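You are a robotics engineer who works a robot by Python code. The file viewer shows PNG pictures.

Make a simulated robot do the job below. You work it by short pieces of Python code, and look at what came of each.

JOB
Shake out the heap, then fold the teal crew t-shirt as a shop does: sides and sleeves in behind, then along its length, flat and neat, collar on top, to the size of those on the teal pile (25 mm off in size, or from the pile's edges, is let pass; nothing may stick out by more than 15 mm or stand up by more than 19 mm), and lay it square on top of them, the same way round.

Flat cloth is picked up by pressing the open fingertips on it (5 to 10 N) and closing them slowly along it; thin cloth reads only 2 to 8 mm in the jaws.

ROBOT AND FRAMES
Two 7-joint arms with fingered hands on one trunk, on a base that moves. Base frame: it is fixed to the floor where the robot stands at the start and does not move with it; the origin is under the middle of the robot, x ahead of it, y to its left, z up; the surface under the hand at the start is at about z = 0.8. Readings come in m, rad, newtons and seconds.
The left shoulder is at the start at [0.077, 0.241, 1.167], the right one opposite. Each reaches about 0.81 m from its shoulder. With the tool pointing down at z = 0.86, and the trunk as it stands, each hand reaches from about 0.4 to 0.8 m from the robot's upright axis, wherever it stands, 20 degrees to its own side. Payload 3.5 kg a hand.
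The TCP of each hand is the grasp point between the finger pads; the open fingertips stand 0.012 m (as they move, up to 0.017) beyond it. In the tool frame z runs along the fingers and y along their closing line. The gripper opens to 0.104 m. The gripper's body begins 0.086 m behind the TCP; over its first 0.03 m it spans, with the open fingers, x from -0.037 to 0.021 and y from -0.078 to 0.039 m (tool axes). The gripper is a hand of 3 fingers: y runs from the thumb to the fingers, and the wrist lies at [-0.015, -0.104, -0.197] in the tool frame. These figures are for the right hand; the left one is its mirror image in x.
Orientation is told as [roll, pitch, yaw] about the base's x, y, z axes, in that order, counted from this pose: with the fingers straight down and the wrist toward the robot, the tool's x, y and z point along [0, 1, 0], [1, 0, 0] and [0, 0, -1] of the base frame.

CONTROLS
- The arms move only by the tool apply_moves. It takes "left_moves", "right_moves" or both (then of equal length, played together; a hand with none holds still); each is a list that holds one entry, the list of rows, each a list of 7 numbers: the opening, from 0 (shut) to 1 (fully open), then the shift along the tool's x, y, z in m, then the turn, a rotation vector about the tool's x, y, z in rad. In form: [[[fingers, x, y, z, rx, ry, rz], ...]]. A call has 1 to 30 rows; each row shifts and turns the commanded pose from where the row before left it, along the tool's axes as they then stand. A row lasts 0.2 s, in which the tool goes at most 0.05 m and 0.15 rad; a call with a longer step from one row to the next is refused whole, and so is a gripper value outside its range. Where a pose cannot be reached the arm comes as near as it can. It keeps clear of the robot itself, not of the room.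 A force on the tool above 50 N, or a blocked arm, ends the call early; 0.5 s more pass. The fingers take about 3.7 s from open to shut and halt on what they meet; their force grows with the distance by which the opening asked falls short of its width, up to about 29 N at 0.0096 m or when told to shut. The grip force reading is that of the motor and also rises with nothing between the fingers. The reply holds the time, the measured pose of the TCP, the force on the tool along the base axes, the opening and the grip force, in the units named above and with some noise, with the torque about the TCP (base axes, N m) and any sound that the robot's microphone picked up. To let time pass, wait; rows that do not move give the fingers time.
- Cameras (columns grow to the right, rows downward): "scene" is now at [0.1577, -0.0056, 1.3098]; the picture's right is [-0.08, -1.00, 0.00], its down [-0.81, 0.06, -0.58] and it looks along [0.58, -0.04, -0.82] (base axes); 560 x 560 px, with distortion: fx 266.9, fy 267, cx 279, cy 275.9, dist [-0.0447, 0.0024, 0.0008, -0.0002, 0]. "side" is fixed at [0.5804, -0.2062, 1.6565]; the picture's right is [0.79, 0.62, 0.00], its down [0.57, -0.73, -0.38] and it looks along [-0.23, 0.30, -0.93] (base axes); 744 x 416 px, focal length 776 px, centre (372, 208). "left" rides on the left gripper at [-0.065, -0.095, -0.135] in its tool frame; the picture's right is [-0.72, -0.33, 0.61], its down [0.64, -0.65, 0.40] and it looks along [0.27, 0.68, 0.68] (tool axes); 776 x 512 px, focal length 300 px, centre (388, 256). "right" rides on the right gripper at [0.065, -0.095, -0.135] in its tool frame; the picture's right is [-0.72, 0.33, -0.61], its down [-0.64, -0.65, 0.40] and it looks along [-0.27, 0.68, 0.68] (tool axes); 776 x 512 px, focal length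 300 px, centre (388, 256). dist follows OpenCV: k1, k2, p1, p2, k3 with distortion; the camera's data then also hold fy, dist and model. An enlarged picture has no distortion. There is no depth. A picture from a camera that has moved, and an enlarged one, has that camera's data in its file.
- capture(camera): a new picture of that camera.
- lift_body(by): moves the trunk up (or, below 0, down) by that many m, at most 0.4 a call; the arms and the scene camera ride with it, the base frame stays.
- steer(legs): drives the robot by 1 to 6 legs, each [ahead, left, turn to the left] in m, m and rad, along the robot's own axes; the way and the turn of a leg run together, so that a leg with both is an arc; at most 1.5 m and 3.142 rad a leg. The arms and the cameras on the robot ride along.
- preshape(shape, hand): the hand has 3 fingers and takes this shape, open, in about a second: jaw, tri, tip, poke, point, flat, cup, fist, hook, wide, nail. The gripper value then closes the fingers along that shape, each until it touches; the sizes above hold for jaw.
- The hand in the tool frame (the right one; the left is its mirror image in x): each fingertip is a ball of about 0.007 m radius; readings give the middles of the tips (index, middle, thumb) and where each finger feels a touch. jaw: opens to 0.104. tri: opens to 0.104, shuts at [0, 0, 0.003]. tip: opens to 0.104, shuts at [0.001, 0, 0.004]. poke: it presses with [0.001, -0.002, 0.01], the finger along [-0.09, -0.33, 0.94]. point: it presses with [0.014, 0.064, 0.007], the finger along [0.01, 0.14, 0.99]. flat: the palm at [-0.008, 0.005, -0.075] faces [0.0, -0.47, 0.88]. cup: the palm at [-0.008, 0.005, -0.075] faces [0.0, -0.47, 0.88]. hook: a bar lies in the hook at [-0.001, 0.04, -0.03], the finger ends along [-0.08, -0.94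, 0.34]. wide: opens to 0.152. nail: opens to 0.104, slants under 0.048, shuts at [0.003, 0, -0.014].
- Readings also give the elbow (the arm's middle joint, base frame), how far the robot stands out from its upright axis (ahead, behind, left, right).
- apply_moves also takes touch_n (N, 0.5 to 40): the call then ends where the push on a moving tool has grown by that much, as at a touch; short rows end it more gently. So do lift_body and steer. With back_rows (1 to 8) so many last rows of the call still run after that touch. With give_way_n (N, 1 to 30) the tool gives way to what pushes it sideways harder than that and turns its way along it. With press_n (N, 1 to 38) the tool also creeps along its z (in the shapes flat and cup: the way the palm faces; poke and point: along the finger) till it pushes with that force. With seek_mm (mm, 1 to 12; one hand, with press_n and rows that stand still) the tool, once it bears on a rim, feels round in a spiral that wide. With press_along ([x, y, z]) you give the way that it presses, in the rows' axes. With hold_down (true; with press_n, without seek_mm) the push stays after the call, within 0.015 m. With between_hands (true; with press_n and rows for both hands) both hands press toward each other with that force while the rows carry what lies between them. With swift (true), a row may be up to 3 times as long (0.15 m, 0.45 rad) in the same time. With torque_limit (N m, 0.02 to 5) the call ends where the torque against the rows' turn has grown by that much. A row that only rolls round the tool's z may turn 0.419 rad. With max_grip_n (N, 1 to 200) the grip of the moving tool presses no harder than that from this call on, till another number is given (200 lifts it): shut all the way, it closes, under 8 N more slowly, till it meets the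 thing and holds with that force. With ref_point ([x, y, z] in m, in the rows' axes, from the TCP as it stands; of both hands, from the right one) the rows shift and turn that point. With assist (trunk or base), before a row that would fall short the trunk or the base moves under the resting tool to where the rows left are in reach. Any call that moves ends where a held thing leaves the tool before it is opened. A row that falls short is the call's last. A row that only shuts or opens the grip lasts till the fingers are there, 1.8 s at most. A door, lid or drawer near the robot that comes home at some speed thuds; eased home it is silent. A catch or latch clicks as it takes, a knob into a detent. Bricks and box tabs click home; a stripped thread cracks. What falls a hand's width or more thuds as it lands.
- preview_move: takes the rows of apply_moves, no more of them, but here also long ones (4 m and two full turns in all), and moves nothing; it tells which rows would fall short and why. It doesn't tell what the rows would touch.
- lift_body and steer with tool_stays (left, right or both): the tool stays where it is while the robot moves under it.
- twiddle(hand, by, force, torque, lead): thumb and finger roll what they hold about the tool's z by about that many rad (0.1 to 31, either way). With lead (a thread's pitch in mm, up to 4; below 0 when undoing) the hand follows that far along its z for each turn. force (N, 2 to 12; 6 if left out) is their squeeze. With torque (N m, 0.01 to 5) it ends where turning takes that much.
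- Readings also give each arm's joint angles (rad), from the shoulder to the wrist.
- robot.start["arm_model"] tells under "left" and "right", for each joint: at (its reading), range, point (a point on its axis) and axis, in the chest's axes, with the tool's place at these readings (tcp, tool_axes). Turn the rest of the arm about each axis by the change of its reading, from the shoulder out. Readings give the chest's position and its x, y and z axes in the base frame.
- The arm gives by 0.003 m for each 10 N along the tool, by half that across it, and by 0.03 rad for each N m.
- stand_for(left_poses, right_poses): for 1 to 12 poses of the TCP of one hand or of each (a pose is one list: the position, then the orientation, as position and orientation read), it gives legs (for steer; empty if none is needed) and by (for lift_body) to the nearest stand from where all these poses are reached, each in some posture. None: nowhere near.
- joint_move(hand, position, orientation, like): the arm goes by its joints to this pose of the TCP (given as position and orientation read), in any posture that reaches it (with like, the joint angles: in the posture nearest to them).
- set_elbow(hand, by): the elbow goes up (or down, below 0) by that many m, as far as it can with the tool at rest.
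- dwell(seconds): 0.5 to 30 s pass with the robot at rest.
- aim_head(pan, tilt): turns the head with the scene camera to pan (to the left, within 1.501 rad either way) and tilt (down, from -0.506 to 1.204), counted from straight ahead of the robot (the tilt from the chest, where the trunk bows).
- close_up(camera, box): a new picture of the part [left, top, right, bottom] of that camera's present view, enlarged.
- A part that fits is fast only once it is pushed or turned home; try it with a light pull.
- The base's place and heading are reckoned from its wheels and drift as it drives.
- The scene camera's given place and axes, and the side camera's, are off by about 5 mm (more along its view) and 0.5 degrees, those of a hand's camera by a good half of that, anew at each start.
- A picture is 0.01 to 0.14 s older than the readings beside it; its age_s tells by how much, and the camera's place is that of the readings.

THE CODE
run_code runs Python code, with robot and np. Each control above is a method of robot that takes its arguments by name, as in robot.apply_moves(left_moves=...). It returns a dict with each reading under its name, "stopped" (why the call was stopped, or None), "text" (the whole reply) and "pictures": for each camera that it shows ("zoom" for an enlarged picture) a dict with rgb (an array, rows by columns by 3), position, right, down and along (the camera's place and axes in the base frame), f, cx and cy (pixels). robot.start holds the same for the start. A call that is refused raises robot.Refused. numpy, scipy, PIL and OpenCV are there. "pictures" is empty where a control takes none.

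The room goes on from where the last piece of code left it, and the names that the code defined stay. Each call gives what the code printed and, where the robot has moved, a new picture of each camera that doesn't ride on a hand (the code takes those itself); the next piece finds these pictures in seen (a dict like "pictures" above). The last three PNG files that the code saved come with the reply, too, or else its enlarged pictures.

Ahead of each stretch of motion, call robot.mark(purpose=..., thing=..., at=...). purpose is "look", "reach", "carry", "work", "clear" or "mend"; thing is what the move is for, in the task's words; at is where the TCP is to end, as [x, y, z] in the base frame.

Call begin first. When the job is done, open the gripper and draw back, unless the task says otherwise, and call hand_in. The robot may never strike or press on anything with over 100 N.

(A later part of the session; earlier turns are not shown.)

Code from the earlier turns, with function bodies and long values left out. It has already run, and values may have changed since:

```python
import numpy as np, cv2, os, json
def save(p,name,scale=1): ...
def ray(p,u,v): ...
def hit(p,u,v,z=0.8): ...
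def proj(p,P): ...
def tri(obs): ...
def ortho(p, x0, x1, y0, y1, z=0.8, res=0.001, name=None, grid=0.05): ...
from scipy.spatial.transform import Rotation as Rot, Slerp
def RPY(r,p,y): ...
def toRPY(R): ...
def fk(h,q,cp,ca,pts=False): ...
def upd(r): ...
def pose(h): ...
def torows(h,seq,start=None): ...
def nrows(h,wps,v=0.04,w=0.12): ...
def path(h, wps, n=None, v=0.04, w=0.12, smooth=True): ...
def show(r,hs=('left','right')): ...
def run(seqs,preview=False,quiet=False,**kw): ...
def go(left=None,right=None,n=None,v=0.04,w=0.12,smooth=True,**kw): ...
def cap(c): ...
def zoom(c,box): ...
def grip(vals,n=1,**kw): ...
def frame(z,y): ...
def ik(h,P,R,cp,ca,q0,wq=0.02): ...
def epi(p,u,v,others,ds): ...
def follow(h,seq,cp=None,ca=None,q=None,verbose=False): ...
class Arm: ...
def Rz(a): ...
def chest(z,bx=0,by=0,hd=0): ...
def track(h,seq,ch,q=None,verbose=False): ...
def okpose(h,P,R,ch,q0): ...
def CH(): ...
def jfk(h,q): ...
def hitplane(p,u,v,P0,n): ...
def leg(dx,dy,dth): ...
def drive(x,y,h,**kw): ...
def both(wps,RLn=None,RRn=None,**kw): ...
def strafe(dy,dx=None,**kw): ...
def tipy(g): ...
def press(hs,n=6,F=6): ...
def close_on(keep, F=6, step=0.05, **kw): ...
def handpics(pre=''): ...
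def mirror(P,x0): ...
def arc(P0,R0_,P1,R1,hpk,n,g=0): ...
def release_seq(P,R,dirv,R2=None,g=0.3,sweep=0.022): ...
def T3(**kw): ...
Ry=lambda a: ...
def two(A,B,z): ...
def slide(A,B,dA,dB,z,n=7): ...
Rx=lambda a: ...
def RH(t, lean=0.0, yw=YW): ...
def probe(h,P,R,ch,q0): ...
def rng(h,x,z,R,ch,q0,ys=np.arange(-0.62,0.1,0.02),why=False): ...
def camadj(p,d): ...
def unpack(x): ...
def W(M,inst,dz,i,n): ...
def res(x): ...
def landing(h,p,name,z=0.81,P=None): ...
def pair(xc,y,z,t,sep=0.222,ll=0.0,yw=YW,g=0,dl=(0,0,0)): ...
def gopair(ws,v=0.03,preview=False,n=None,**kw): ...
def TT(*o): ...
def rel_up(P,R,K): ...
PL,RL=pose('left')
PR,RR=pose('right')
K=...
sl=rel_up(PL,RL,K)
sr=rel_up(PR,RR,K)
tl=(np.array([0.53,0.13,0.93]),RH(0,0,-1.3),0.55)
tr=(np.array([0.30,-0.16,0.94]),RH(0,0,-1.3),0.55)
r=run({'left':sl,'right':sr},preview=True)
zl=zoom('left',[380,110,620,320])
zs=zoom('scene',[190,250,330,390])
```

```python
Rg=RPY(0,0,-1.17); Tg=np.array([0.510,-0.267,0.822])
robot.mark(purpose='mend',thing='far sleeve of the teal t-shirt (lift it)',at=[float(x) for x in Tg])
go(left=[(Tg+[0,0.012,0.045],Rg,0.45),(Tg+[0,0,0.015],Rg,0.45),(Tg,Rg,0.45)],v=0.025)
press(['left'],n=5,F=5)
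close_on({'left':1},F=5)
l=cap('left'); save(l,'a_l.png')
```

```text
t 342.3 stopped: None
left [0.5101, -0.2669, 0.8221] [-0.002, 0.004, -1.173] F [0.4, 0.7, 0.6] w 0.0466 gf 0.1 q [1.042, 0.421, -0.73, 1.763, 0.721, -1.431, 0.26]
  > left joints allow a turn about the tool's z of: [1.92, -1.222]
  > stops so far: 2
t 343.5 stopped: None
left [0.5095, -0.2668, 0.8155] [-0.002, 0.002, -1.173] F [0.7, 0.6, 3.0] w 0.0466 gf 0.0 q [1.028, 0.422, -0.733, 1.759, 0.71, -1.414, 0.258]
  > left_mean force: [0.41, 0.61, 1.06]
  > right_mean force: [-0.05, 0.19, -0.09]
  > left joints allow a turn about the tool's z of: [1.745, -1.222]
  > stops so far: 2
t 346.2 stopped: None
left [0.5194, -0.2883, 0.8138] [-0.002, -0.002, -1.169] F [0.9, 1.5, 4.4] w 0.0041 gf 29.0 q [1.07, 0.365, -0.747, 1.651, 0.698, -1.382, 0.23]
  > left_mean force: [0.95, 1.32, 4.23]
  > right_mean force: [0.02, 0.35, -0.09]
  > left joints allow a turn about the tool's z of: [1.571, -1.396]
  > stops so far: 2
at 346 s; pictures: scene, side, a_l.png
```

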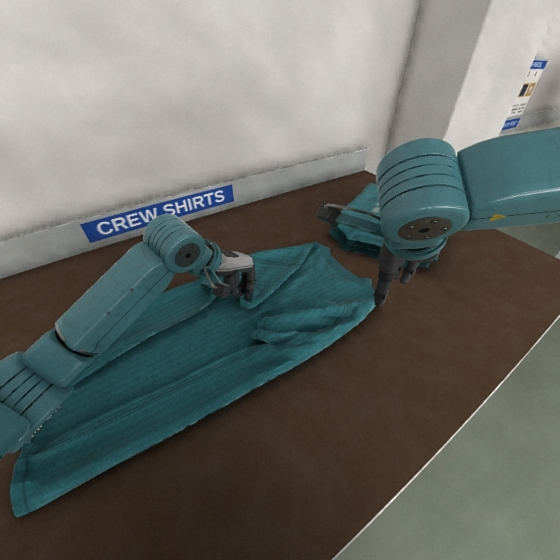

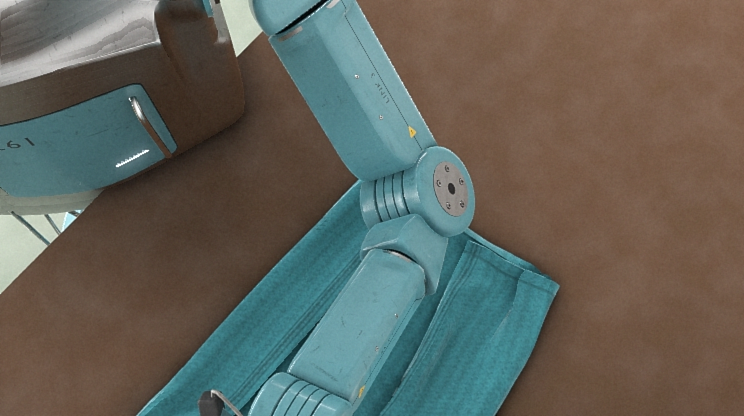

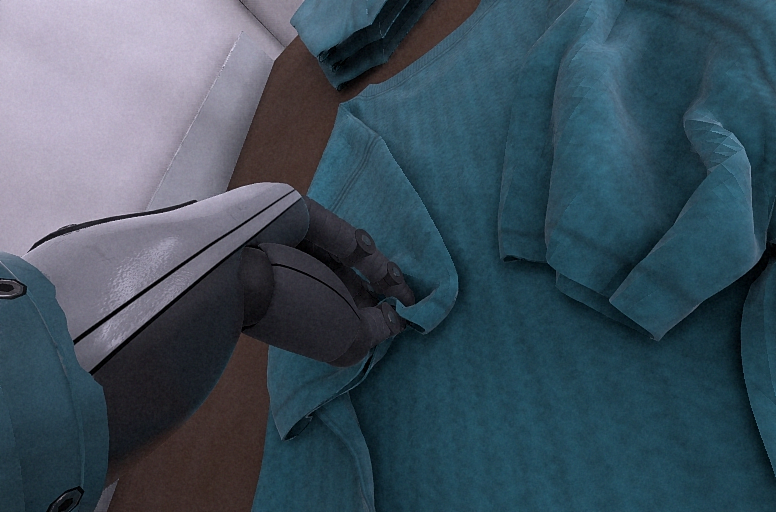

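```python
def tippose(F,yw,pit,g):
    R=RPY(0,pit,yw);return (np.array(F)-R@np.array([-0.0025,tipy(g),0.0045]),R,g)
P,R=pose('left')
sl=path('left',[(P+[0.003,-0.005,0.03],R,0),([0.56,-0.32,0.915],R,0),([0.605,-0.335,0.94],Ry(-0.1)@R,0)],n=9); sl+=[sl[-1]]*5
F0=np.array([0.438,-0.331,0.811])
sr=path('right',[tippose(F0+[-0.04,-0.04,0.075],-0.55,0.15,0.35),tippose(F0+[0.002,0,0.035],-0.3,0.2,0.3)],n=11)+[tippose(F0+[0.001,0,h_],-0.3,0.2,0.3) for h_ in (0.016,0.005,0.0)]
F1=np.array([0.513,-0.413,0.811]); sd=[]
for i in range(1,10):
    s_=(1-np.cos(np.pi*i/9))/4+0.5*i/9
    sd.append(tippose(F0+(F1-F0)*s_+np.array([0.74,0.67,0])*0.012*np.sin(np.pi*s_),-0.3-0.47*s_,0.2,0.3))
print(track('left',sl,CH()),track('right',sr+sd,CH()))
r=run({'left':sl+[sl[-1]]*9,'right':sr+sd},preview=True)
if 'every row' in r['text']:
    robot.mark(purpose='mend',thing='near sleeve of the teal t-shirt (draw it flat)',at=[float(x) for x in sd[-1][0]])
    run({'left':sl,'right':sr})
    r_=cap('right'); save(r_,'a_r.png'); l=cap('left'); save(l,'a_l.png')
```

```text
(array([ 1.5794,  0.3101, -0.9658,  1.2038,  0.9619, -1.2988,  0.1261]), np.float64(7.617449995068824e-05), np.float64(0.7083193227261844)) (array([ 1.7969,  0.0649, -1.7604,  1.0502, -1.9151,  1.2375, -1.8818]), np.float64(0.00016828834199667813), np.float64(0.46629438080085056))
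preview 23 rows: every row is in reach
left fingertips at the last pose, as now bent (base frame): [[0.599, -0.344, 0.934], [0.616, -0.338, 0.936], [0.605, -0.334, 0.937]]
right fingertips at the last pose, as now bent (base frame): [[0.527, -0.415, 0.809], [0.516, -0.427, 0.809], [0.473, -0.371, 0.824]]
t 352.2 stopped: None
left [0.6041, -0.3348, 0.9375] [0.087, -0.038, -1.173] F [-0.1, 0.7, 0.0] w 0.0037 gf 28.9 q [1.461, 0.213, -0.709, 1.206, 0.766, -1.417, 0.019]
right [0.4195, -0.3226, 0.8201] [-0.003, 0.201, -0.3] F [-1.0, 0.2, 1.8] w 0.0326 gf 0.1 q [1.937, 0.241, -1.909, 1.642, -1.906, 1.077, -1.901]
  > left joints allow a turn about the tool's z of: [0.698, -1.571]
  > right joints allow a turn about the tool's z of: [1.745, -0.698]
  > stops so far: 2
at 352 s; pictures: scene, side, a_r.png, a_l.png
```

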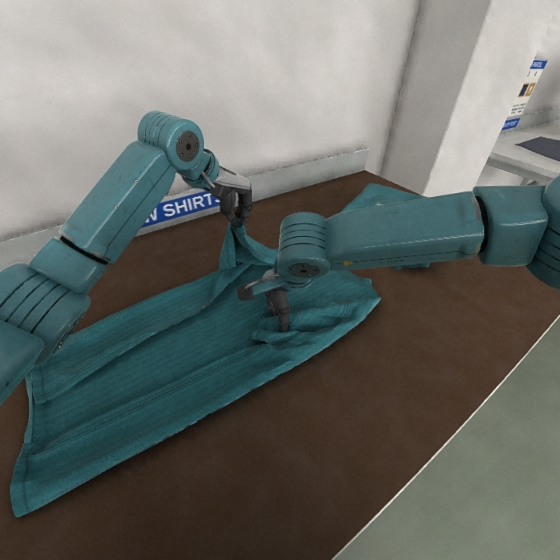

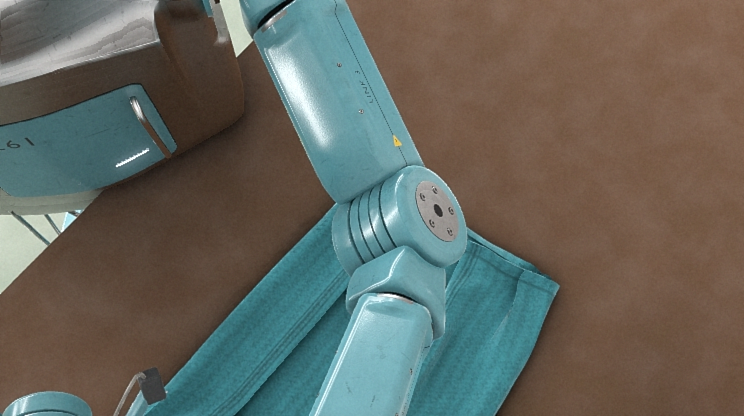

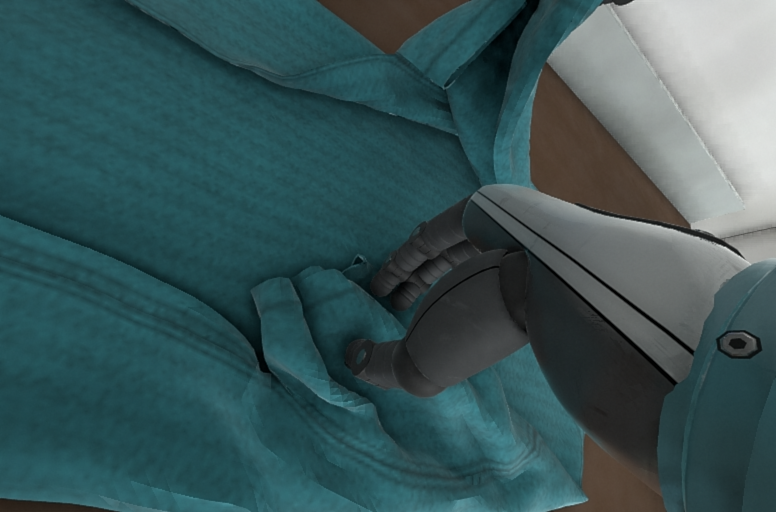

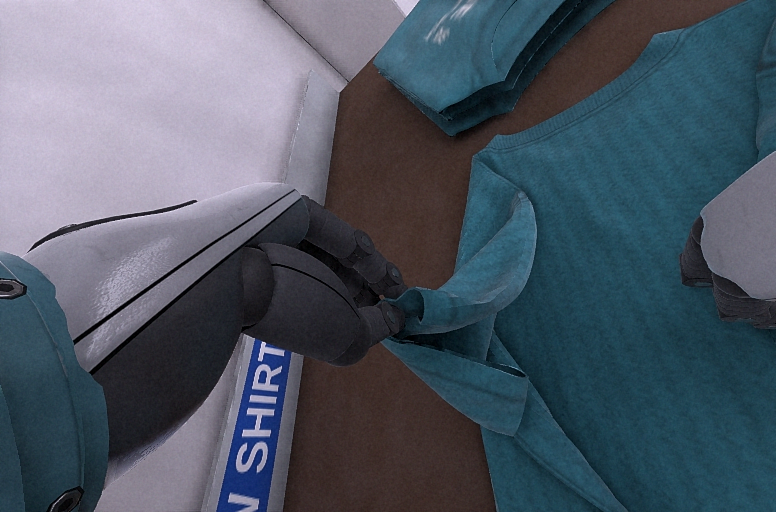

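```python
run({'right':sd})
r_=cap('right'); save(r_,'a_r.png'); l=cap('left'); save(l,'a_l.png')
c=cap('scene'); ortho(c,0.25,0.75,-0.65,0.2,z=0.808,name='a_o2.png')
```

```text
t 357.3 stopped: None
right [0.4986, -0.3959, 0.8194] [0.004, 0.203, -0.763] F [-0.7, 0.7, -0.5] w 0.0252 gf 0.4 q [1.859, 0.054, -1.88, 1.059, -1.808, 1.166, -1.862]
  > right joints allow a turn about the tool's z of: [0.524, -0.698]
  > stops so far: 2
at 358 s; pictures: scene, side, a_r.png, a_l.png, a_o2.png
```

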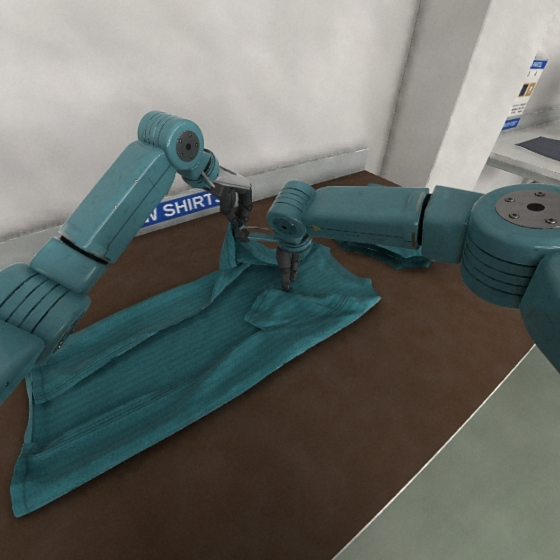

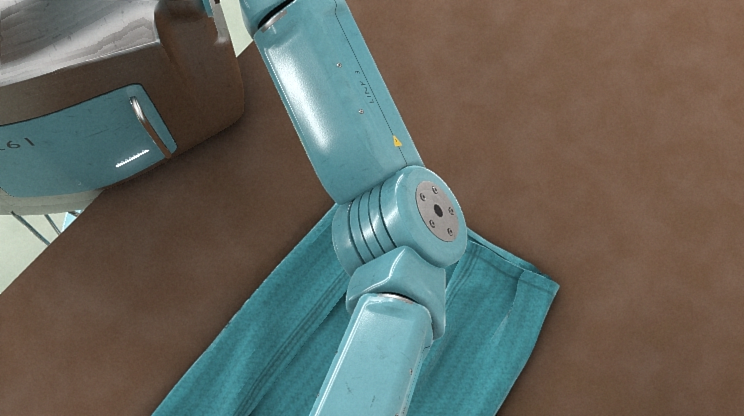

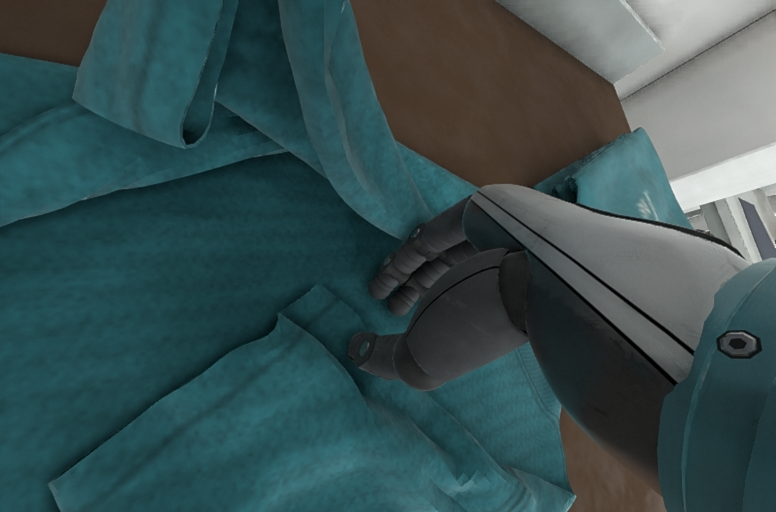

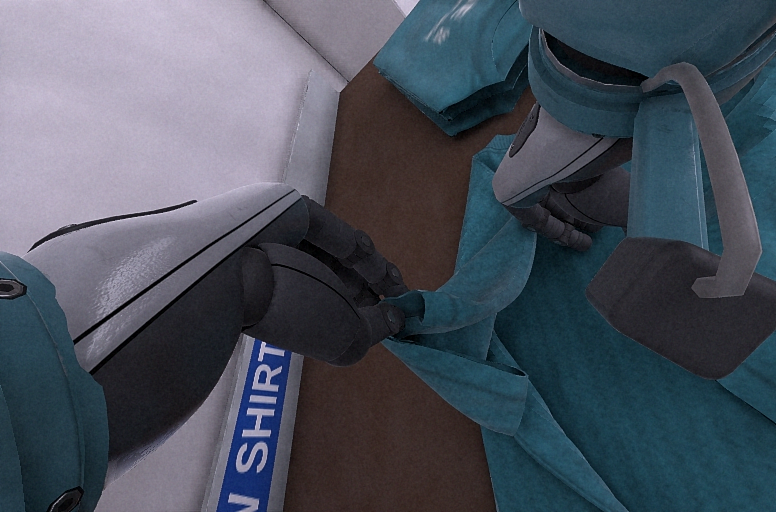

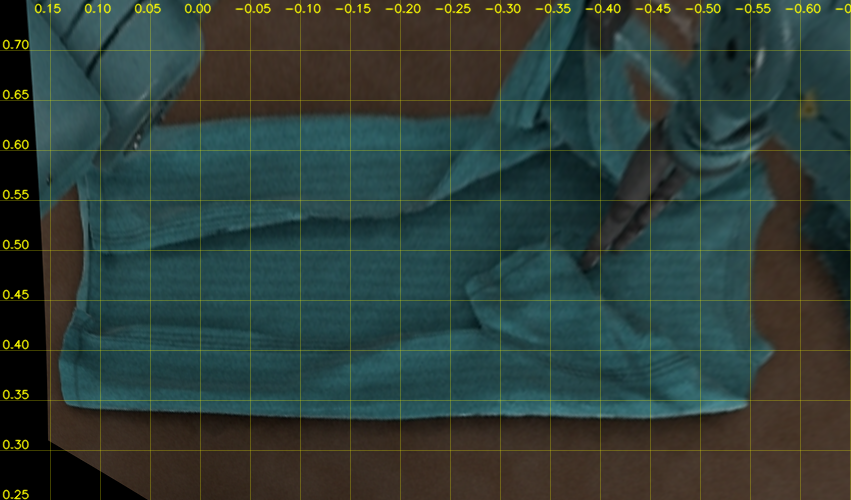

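```python
P,R=pose('right');PL,RL=pose('left')
sr=path('right',[(P+[-0.002,0,0.035],R,0.3),([0.42,-0.44,0.92],RH(0,0,-1.0),0.35),([0.27,-0.50,0.95],RH(0,0,-1.3),0.45)],n=9); sr+=[sr[-1]]*7
sl=[(PL,RL,0)]*5+path('left',[([0.55,-0.35,0.925],RPY(0,0,-1.0),0),([0.48,-0.365,0.885],RPY(0,0,-0.82),0),([0.43,-0.37,0.855],RPY(0,0,-0.7),0)],n=11)
print(track('left',sl,CH()),track('right',sr,CH()))
r=run({'left':sl,'right':sr},preview=True)
if 'every row' in r['text']:
    robot.mark(purpose='mend',thing='far sleeve of the teal t-shirt (lay it in flat)',at=[0.43,-0.37,0.855])
    run({'left':sl,'right':sr})
    l=cap('left'); save(l,'a_l.png')
    c=cap('scene'); ortho(c,0.25,0.75,-0.65,0.2,z=0.808,name='a_o2.png')
    zs=zoom('scene',[170,200,400,430]); save(zs,'a_zs.png',1.5)
```

```text
(array([ 1.4888,  0.1423, -1.3   ,  1.5945,  0.639 , -1.5715,  1.2015]), np.float64(0.00016990931190623623), np.float64(0.4356745579130734)) (array([ 2.2973,  0.7588, -1.9327,  2.1136, -1.8664,  1.6494, -1.1444]), np.float64(0.00021772194227319148), np.float64(0.35777784487938336))
preview 16 rows: every row is in reach
left fingertips at the last pose, as now bent (base frame): [[0.43, -0.38, 0.852], [0.442, -0.367, 0.852], [0.431, -0.369, 0.854]]
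right fingertips at the last pose, as now bent (base frame): [[0.281, -0.515, 0.946], [0.264, -0.52, 0.948], [0.265, -0.48, 0.947]]
t 364.0 stopped: None
left [0.4304, -0.3699, 0.8542] [0.007, 0.0, -0.7] F [0.8, 0.9, 0.4] w 0.0033 gf 29.2 q [1.243, 0.028, -0.993, 1.592, 0.351, -1.716, 0.942]
right [0.27, -0.4984, 0.9504] [-0.002, 0.0, -1.307] F [-0.1, 0.1, -0.2] w 0.0462 gf 0.0 q [2.325, 0.745, -1.96, 2.114, -1.847, 1.637, -1.129]
  > left joints allow a turn about the tool's z of: [2.094, -0.698]
  > right joints allow a turn about the tool's z of: [4.712, -1.396]
  > stops so far: 2
at 365 s; pictures: scene, side, a_l.png, a_o2.png, a_zs.png
```

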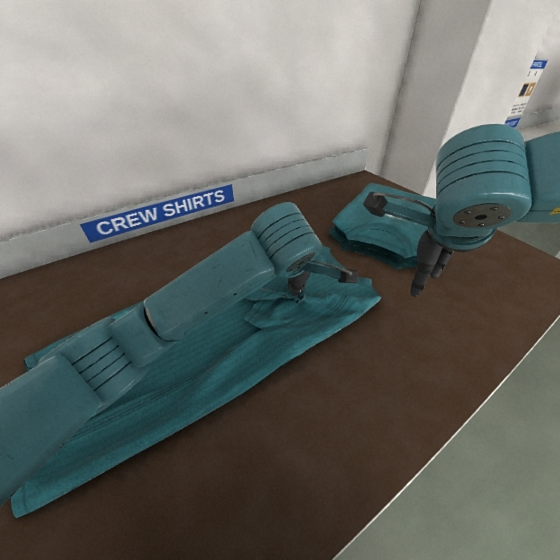

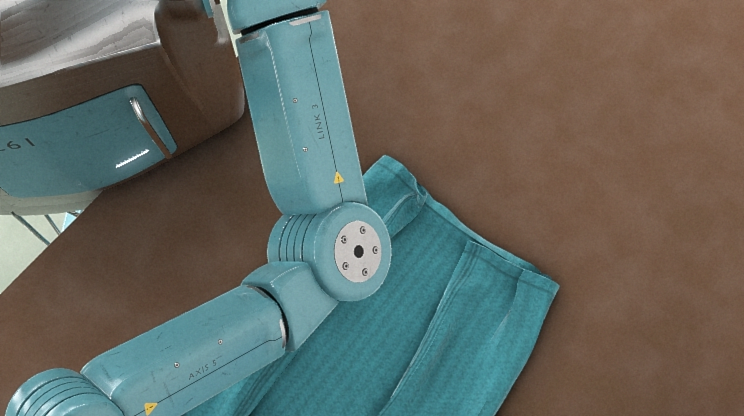

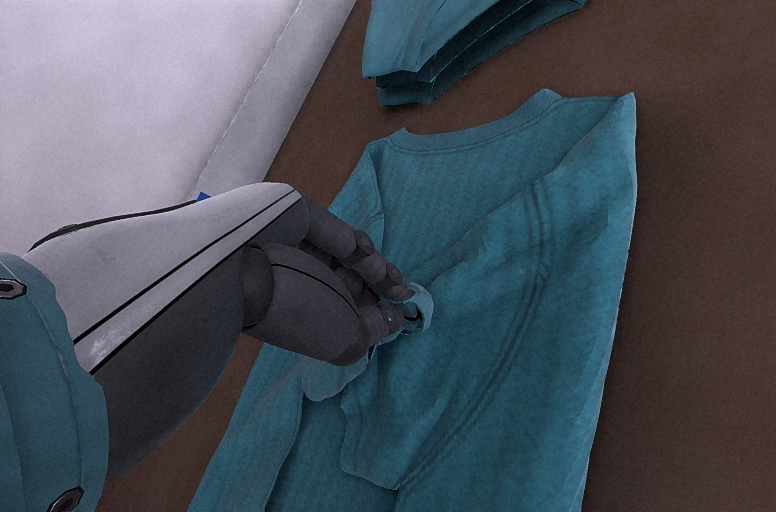

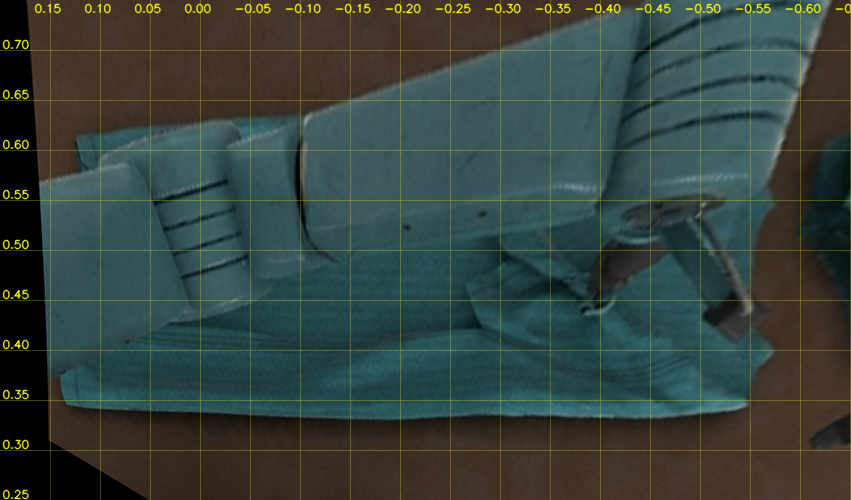

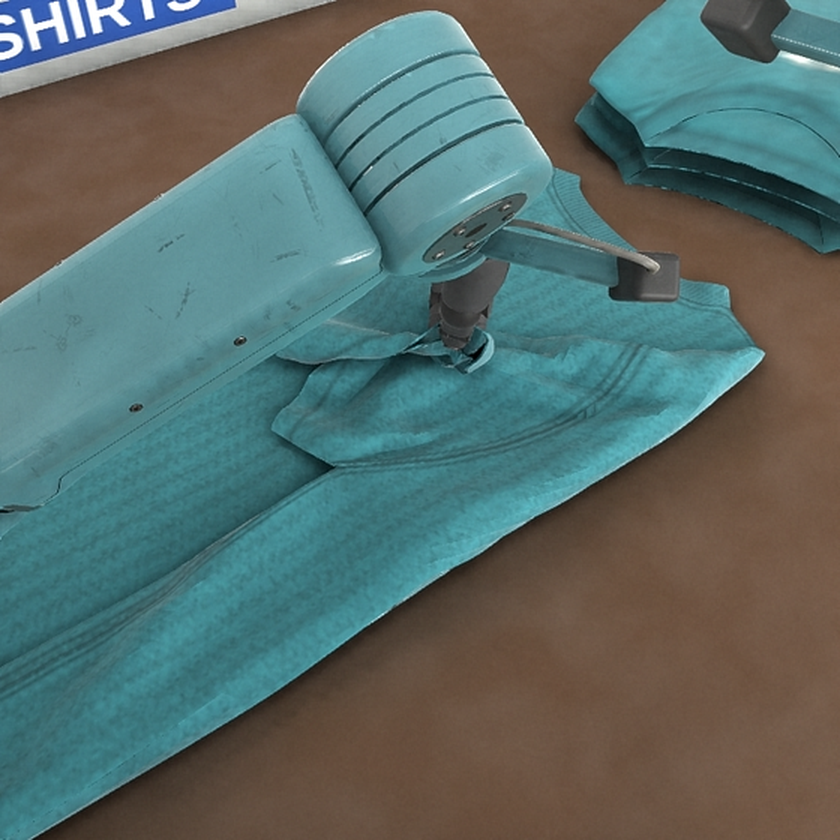

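```python
for u,v in [(368,143),(350,180),(330,205),(262,345),(240,392),(215,450),(190,508)]: print('far',(u,v),hit(l,u,v,0.812).round(3))
for u,v in [(633,93),(636,190),(620,300),(598,420),(582,508)]: print('near',(u,v),hit(l,u,v,0.808).round(3))
for u,v in [(405,128),(546,88)]: print('neck',hit(l,u,v,0.804).round(3))
ortho(l,0.25,0.75,-0.65,-0.15,z=0.81,name='a_o2.png')
```

```text
far (368, 143) [ 0.598 -0.559  0.812]
far (350, 180) [ 0.602 -0.507  0.812]
far (330, 205) [ 0.622 -0.474  0.812]
far (262, 345) [ 0.635 -0.299  0.812]
far (240, 392) [ 0.637 -0.248  0.812]
far (215, 450) [ 0.636 -0.191  0.812]
far (190, 508) [ 0.635 -0.139  0.812]
near (633, 93) [ 0.347 -0.545  0.808]
near (636, 190) [ 0.337 -0.475  0.808]
near (620, 300) [ 0.336 -0.412  0.808]
near (598, 420) [ 0.337 -0.354  0.808]
near (582, 508) [ 0.337 -0.318  0.808]
neck [ 0.552 -0.576  0.804]
neck [ 0.404 -0.576  0.804]
at 365 s; pictures: a_o2.png
```

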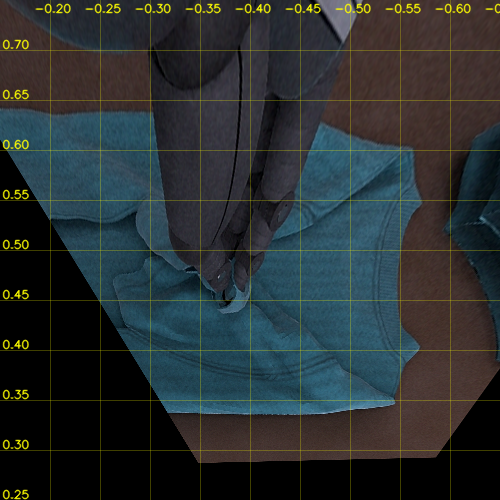

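```python
go(left=[([0.402,-0.378,0.842],RPY(0,0,-0.66),0),([0.386,-0.383,0.830],RPY(0,0,-0.64),0)],v=0.012)
l=cap('left'); save(l,'a_l.png'); ortho(l,0.25,0.75,-0.65,-0.15,z=0.81,name='a_o2.png')
zs=zoom('scene',[170,200,400,430]); save(zs,'a_zs.png',1.5)
```

```text
t 368.6 stopped: None
left [0.3868, -0.3831, 0.8299] [-0.002, -0.005, -0.642] F [0.8, 1.2, 0.5] w 0.0033 gf 28.4 q [1.232, -0.037, -1.119, 1.58, 0.309, -1.733, 1.122]
  > left joints allow a turn about the tool's z of: [2.269, -1.047]
  > stops so far: 2
at 369 s; pictures: scene, side, a_l.png, a_o2.png, a_zs.png
```

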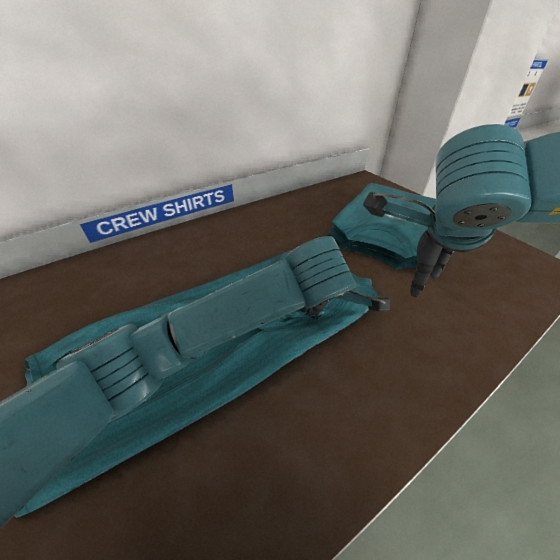

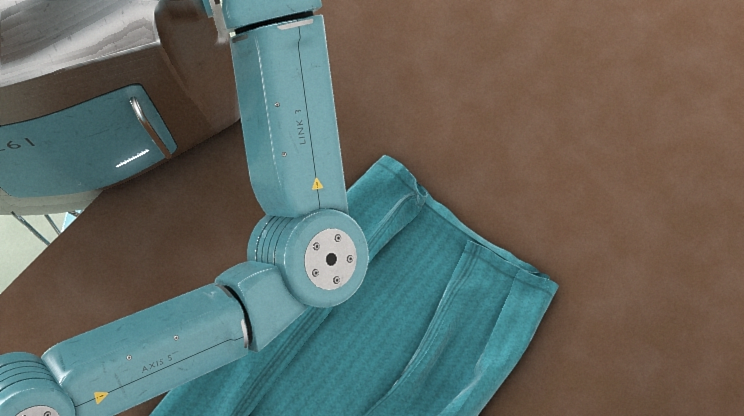

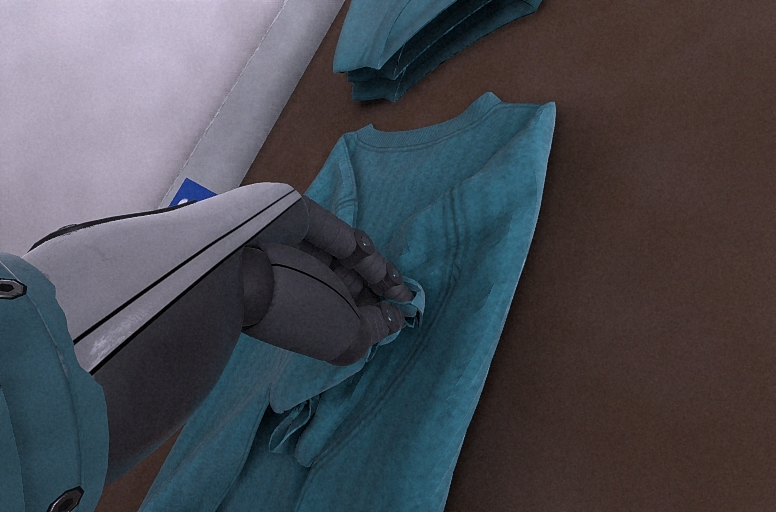

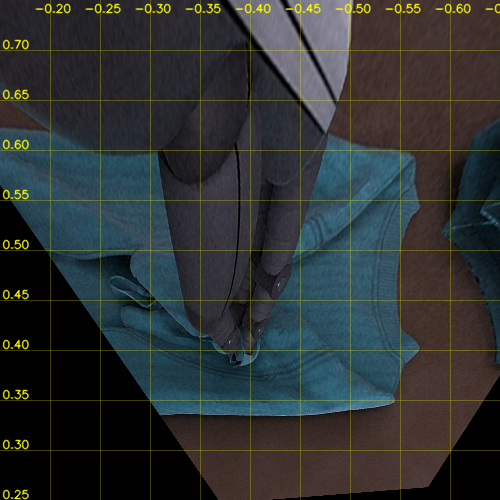

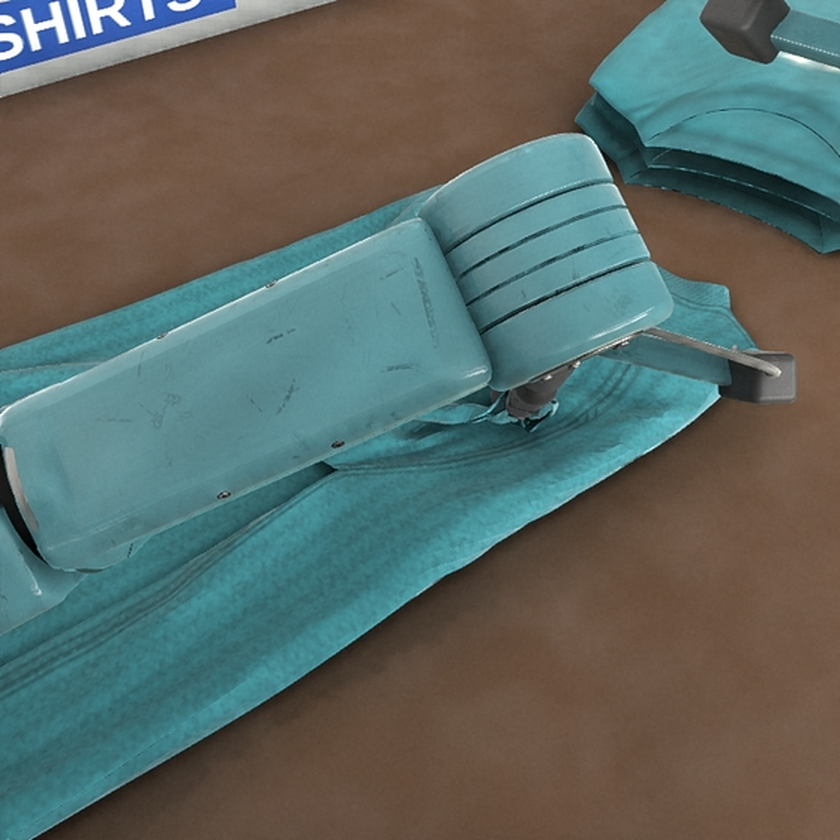

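```python
P,R=pose('left')
dv=-R[:,1]*np.array([1,1,0])
sl=release_seq(P+[0,0,-0.002],R,dv,sweep=0.02)
E=sl[-1][0]
sl+=[(E+(np.array([0.50,-0.13,0.94])-E)*s_,Slerp([0,1],Rot.from_matrix([R,RH(0,0,-1.3)]))(s_).as_matrix(),0.3+0.15*s_) for s_ in np.arange(1,8)/7]
print(track('left',sl,CH()))
r=run({'left':sl},preview=True)
if 'every row' in r['text']:
    robot.mark(purpose='clear',thing='far sleeve of the teal t-shirt',at=[0.5,-0.13,0.94])
    run({'left':sl})
    c=cap('scene'); zs=zoom('scene',[170,200,400,430]); save(zs,'a_zs.png',1.5)
    ortho(c,0.25,0.75,-0.65,0.2,z=0.808,name='a_o2.png')
    l=cap('left'); zl=zoom('left',[330,0,660,260]); save(zl,'a_zl.png',1.5)
```

```text
(array([ 1.8388,  1.1319, -1.4274,  2.1323,  1.4669, -1.0937,  0.3432]), np.float64(0.00029975980698881136), np.float64(0.38097277542964925))
preview 17 rows: every row is in reach
left fingertips at the last pose, as now bent (base frame): [[0.493, -0.138, 0.937], [0.511, -0.134, 0.937], [0.5, -0.13, 0.94]]
t 375.5 stopped: None
left [0.4995, -0.1304, 0.9397] [-0.004, -0.004, -1.293] F [0.1, 0.7, -0.3] w 0.0455 gf 0.0 q [1.459, 1.068, -0.976, 2.138, 1.379, -1.279, 0.323]
  > left joints allow a turn about the tool's z of: [3.142, -2.618]
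  > stops so far: 2
at 375 s; pictures: scene, side, a_zs.png, a_o2.png, a_zl.png
```

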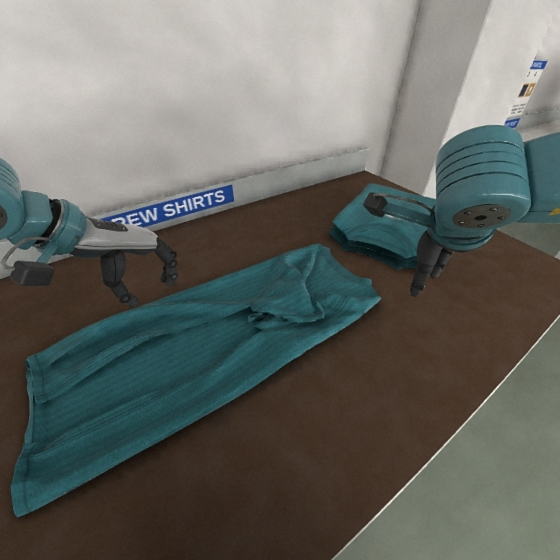

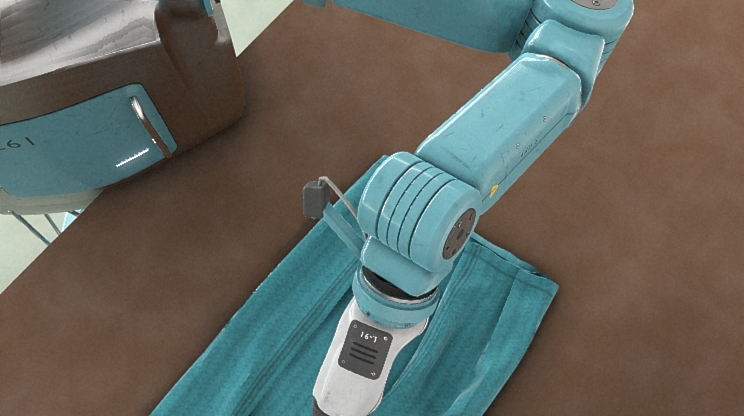

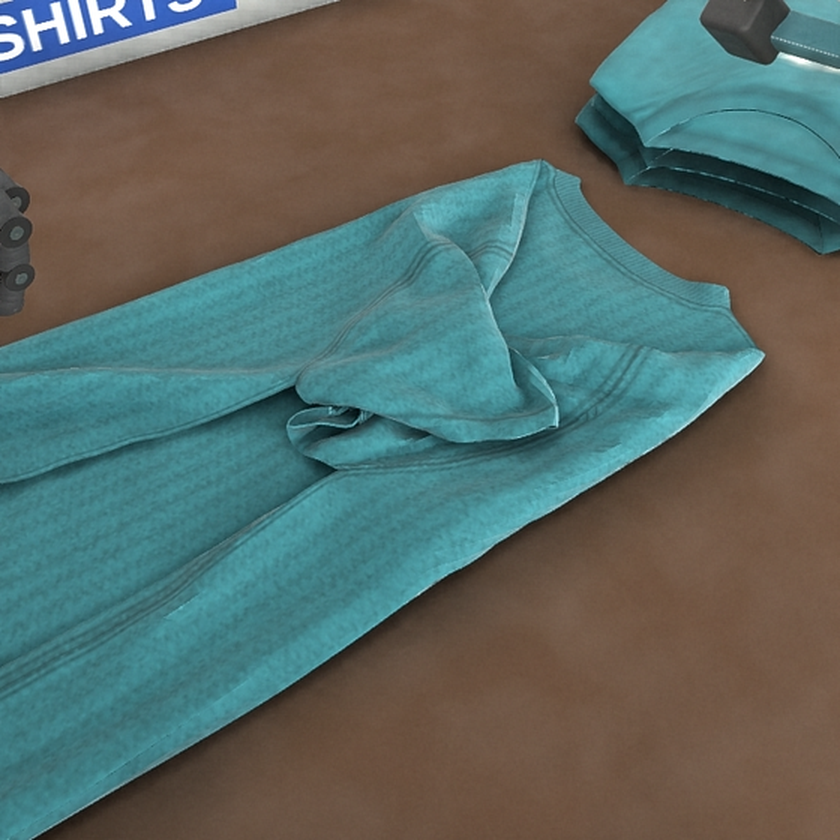

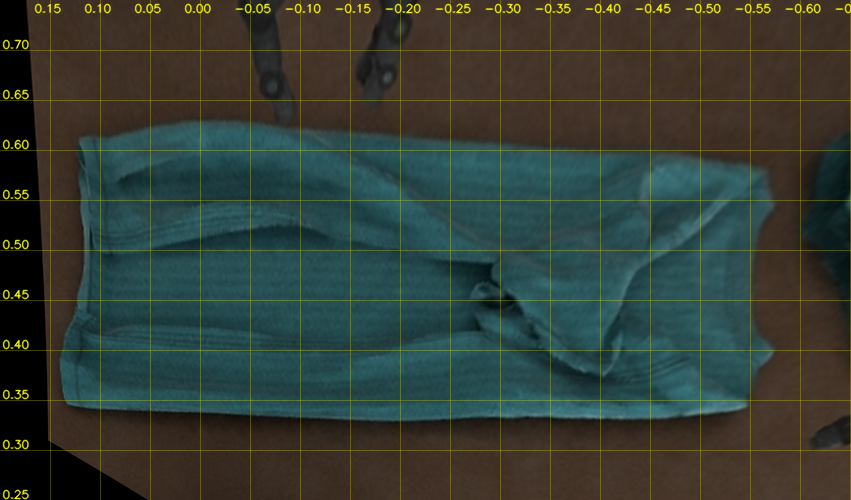

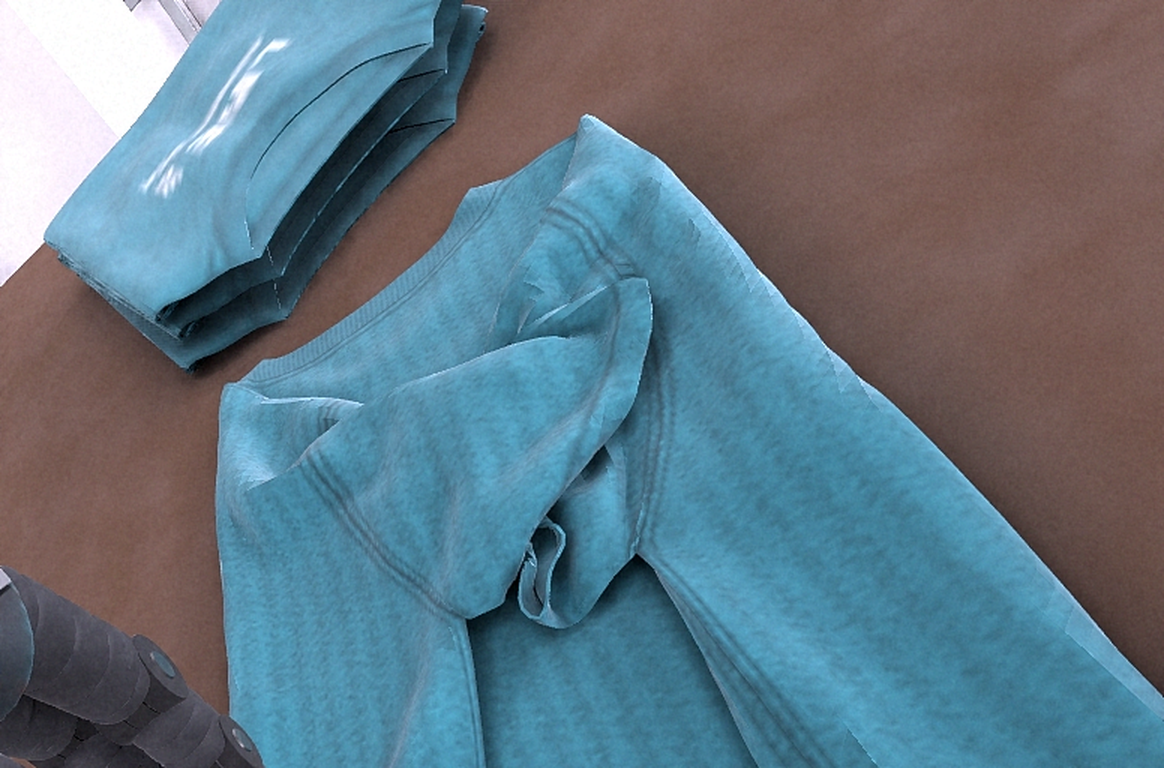

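```python
print('far cuff top corner',TT((zl,1.5,647,281),(zs,1.5,557,425)))
print('far armpit',TT((zl,1.5,466,619),(zs,1.5,297,384)))
print('near armpit',TT((zl,1.5,638,552),(zs,1.5,338,469)))
print('ridge start',TT((zl,1.5,250,490),(zs,1.5,416,210)))
print('ridge seam',TT((zl,1.5,308,455),(zs,1.5,436,240)))
print('ridge end',TT((zl,1.5,570,337),(zs,1.5,520,395)))
print('near cuff loop',TT((zl,1.5,535,620),(zs,1.5,289,428)))
print('far corner',TT((zl,1.5,224,384),(zs,1.5,540,159)))
print('near corner',TT((zl,1.5,587,115),(zs,1.5,764,354)))
print('far neck',TT((zl,1.5,266,359),(zs,1.5,580,178)))
print('near neck',TT((zl,1.5,471,188),(zs,1.5,728,289)))
print('near seam top',TT((zl,1.5,552,205),(zs,1.5,640,345)))
```

```text
far cuff top corner (array([ 0.3678, -0.3965,  0.8195]), array([0.0003, 0.0003]))
far armpit (array([ 0.4812, -0.2928,  0.8135]), array([0.0003, 0.0003]))
near armpit (array([ 0.4169, -0.2816,  0.8114]), array([0.0003, 0.0003]))
ridge start (array([ 0.5624, -0.436 ,  0.8255]), array([0.0005, 0.0005]))
ridge seam (array([ 0.5248, -0.426 ,  0.8289]), array([0.0009, 0.0009]))
ridge end (array([ 0.3998, -0.3966,  0.8165]), array([0.002, 0.002]))
near cuff loop (array([ 0.4565, -0.2736,  0.8137]), array([0.0017, 0.0017]))
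far corner (array([ 0.5733, -0.5599,  0.8143]), array([0.0014, 0.0014]))
near corner (array([ 0.3439, -0.5466,  0.8093]), array([0.0015, 0.0015]))
far neck (array([ 0.551 , -0.5838,  0.7983]), array([0.0002, 0.0002]))
near neck (array([ 0.4032, -0.5847,  0.7981]), array([0.0019, 0.0019]))
near seam top (array([ 0.3808, -0.4723,  0.8274]), array([0.0001, 0.0001]))
at 375 s; pictures: none, as the robot has not moved
```

```python
robot.mark(purpose='mend',thing='far side of the teal t-shirt (ease it out to width)',at=[0.534,-0.415,0.815])
strafe(-0.14)
A=(0.535,-0.372);B=(0.533,-0.460)
S,Rs,g=two(A,B,0.8152); print(S,g)
w=[(S+[-0.01,0.05,0.085],Rs,g),(S+[0,0,0.05],Rs,g)]
sq=path('left',w,v=0.035)
E=two((0.567,-0.384),(0.571,-0.498),0.8152)
print(track('left',sq+[(S,Rs,g),E],CH()))
run({'left':sq})
l=cap('left'); landing('left',l,'a_l.png',0.815); ortho(l,0.3,0.7,-0.65,-0.25,z=0.815,res=0.0005,name='a_o2.png')
zs=zoom('scene',[150,230,370,450]); ortho(zs,0.3,0.7,-0.65,-0.25,z=0.815,res=0.0005,name='a_o.png')
```

```text
t 377.0 stopped: None
left [0.4997, -0.2665, 0.9395] [-0.002, -0.002, -1.3] F [0.3, 0.9, 0.5] w 0.0459 gf 0.1 q [1.459, 1.068, -0.976, 2.135, 1.384, -1.281, 0.314]
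right [0.2707, -0.6349, 0.9502] [-0.002, 0.0, -1.307] F [-0.4, 1.0, -0.8] w 0.0462 gf 0.0 q [2.323, 0.744, -1.962, 2.114, -1.85, 1.635, -1.127]
  > stops so far: 2
base [-0.0279, -0.1516, -0.599]
[ 0.534  -0.416   0.8152] 0.7117569647948229
(array([ 1.4374,  0.4493, -1.1649,  1.2223,  1.3505, -1.0451, -0.2919]), np.float64(3.8682461661763126e-05), np.float64(0.8507077592688607))
t 378.5 stopped: None
left [0.5339, -0.4163, 0.8654] [-0.005, 0.0, -1.594] F [0.4, 1.2, 0.8] w 0.074 gf 0.0 q [1.45, 0.552, -1.098, 1.485, 1.354, -1.175, -0.185]
  > left joints allow a turn about the tool's z of: [1.047, -2.793]
  > stops so far: 2
at 378 s; pictures: scene, side, a_l.png, a_o2.png, a_o.png
```

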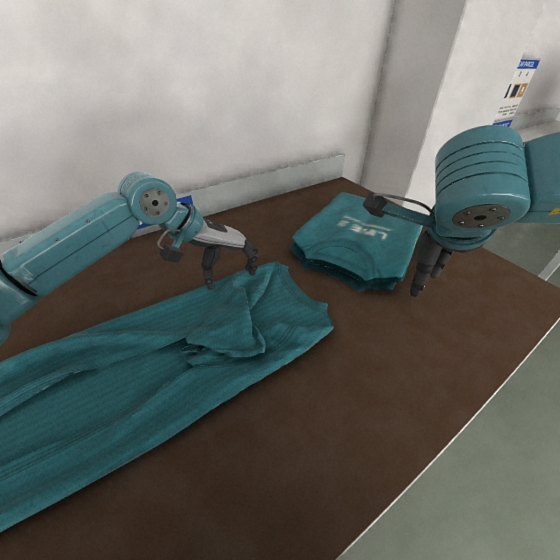

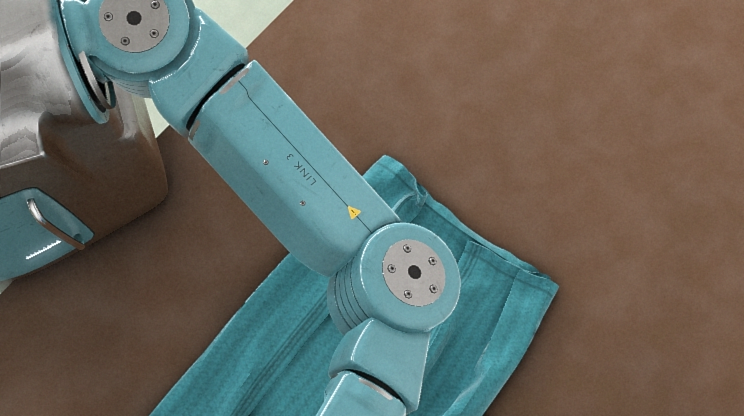

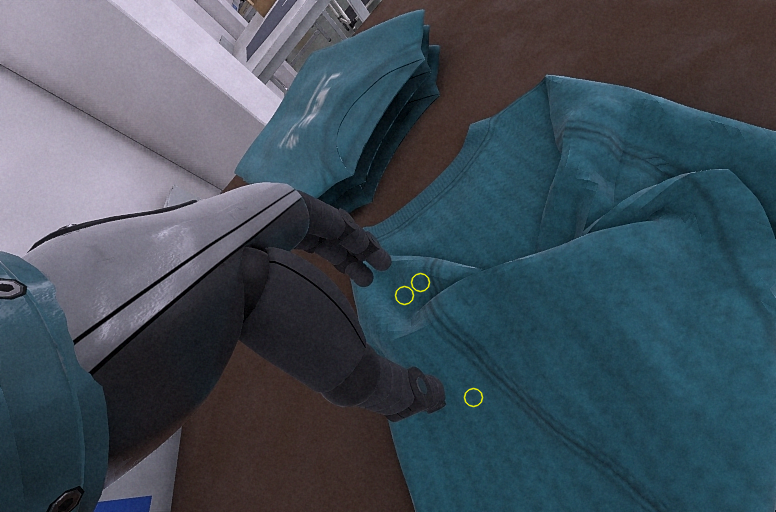

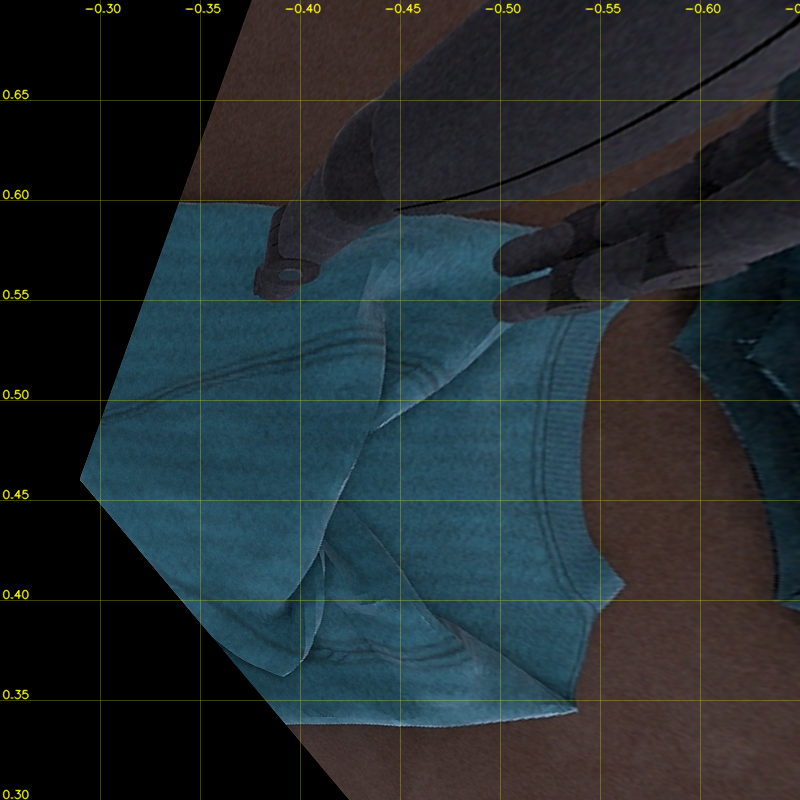

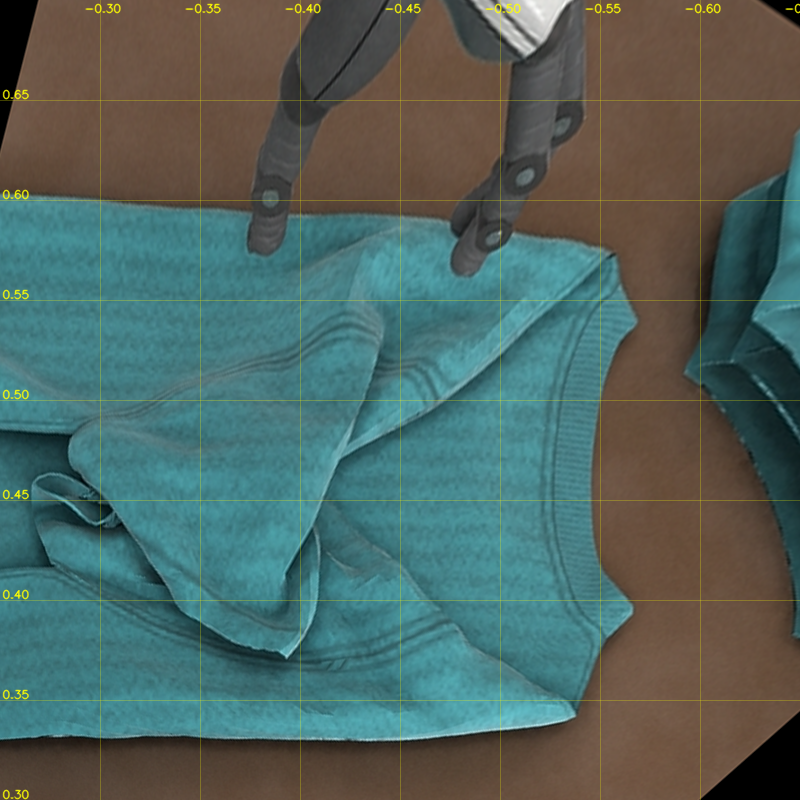

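```python
A=np.array((0.535,-0.379));B=np.array((0.533,-0.467)); zt=0.8152
S,Rs,g=two(A,B,zt)
sq=[(S+[0,0,h_],Rs,g) for h_ in (0.03,0.012,0.003,0,0)]
dA=np.array((0.032,-0.010));dB=np.array((0.036,-0.039))
for i in range(1,9):
    s_=(1-np.cos(np.pi*i/8))/4+0.5*i/8
    P_,R_,g_=two(A+dA*s_,B+dB*s_,zt-0.001*s_); sq.append((P_,R_,min(g_,1.0)))
run({'left':sq})
l=cap('left'); save(l,'a_l.png')
zs=zoom('scene',[150,230,370,450]); ortho(zs,0.3,0.7,-0.65,-0.25,z=0.815,res=0.0005,name='a_o.png')
```

```text
t 381.5 stopped: None
left [0.5681, -0.4472, 0.8159] [0.009, -0.002, -1.553] F [-0.4, 2.4, 2.4] w 0.104 gf 0.1 q [1.424, 0.419, -1.131, 1.192, 1.33, -1.063, -0.326]
  > left joints allow a turn about the tool's z of: [0.524, -2.269]
  > stops so far: 2
at 382 s; pictures: scene, side, a_l.png, a_o.png
```

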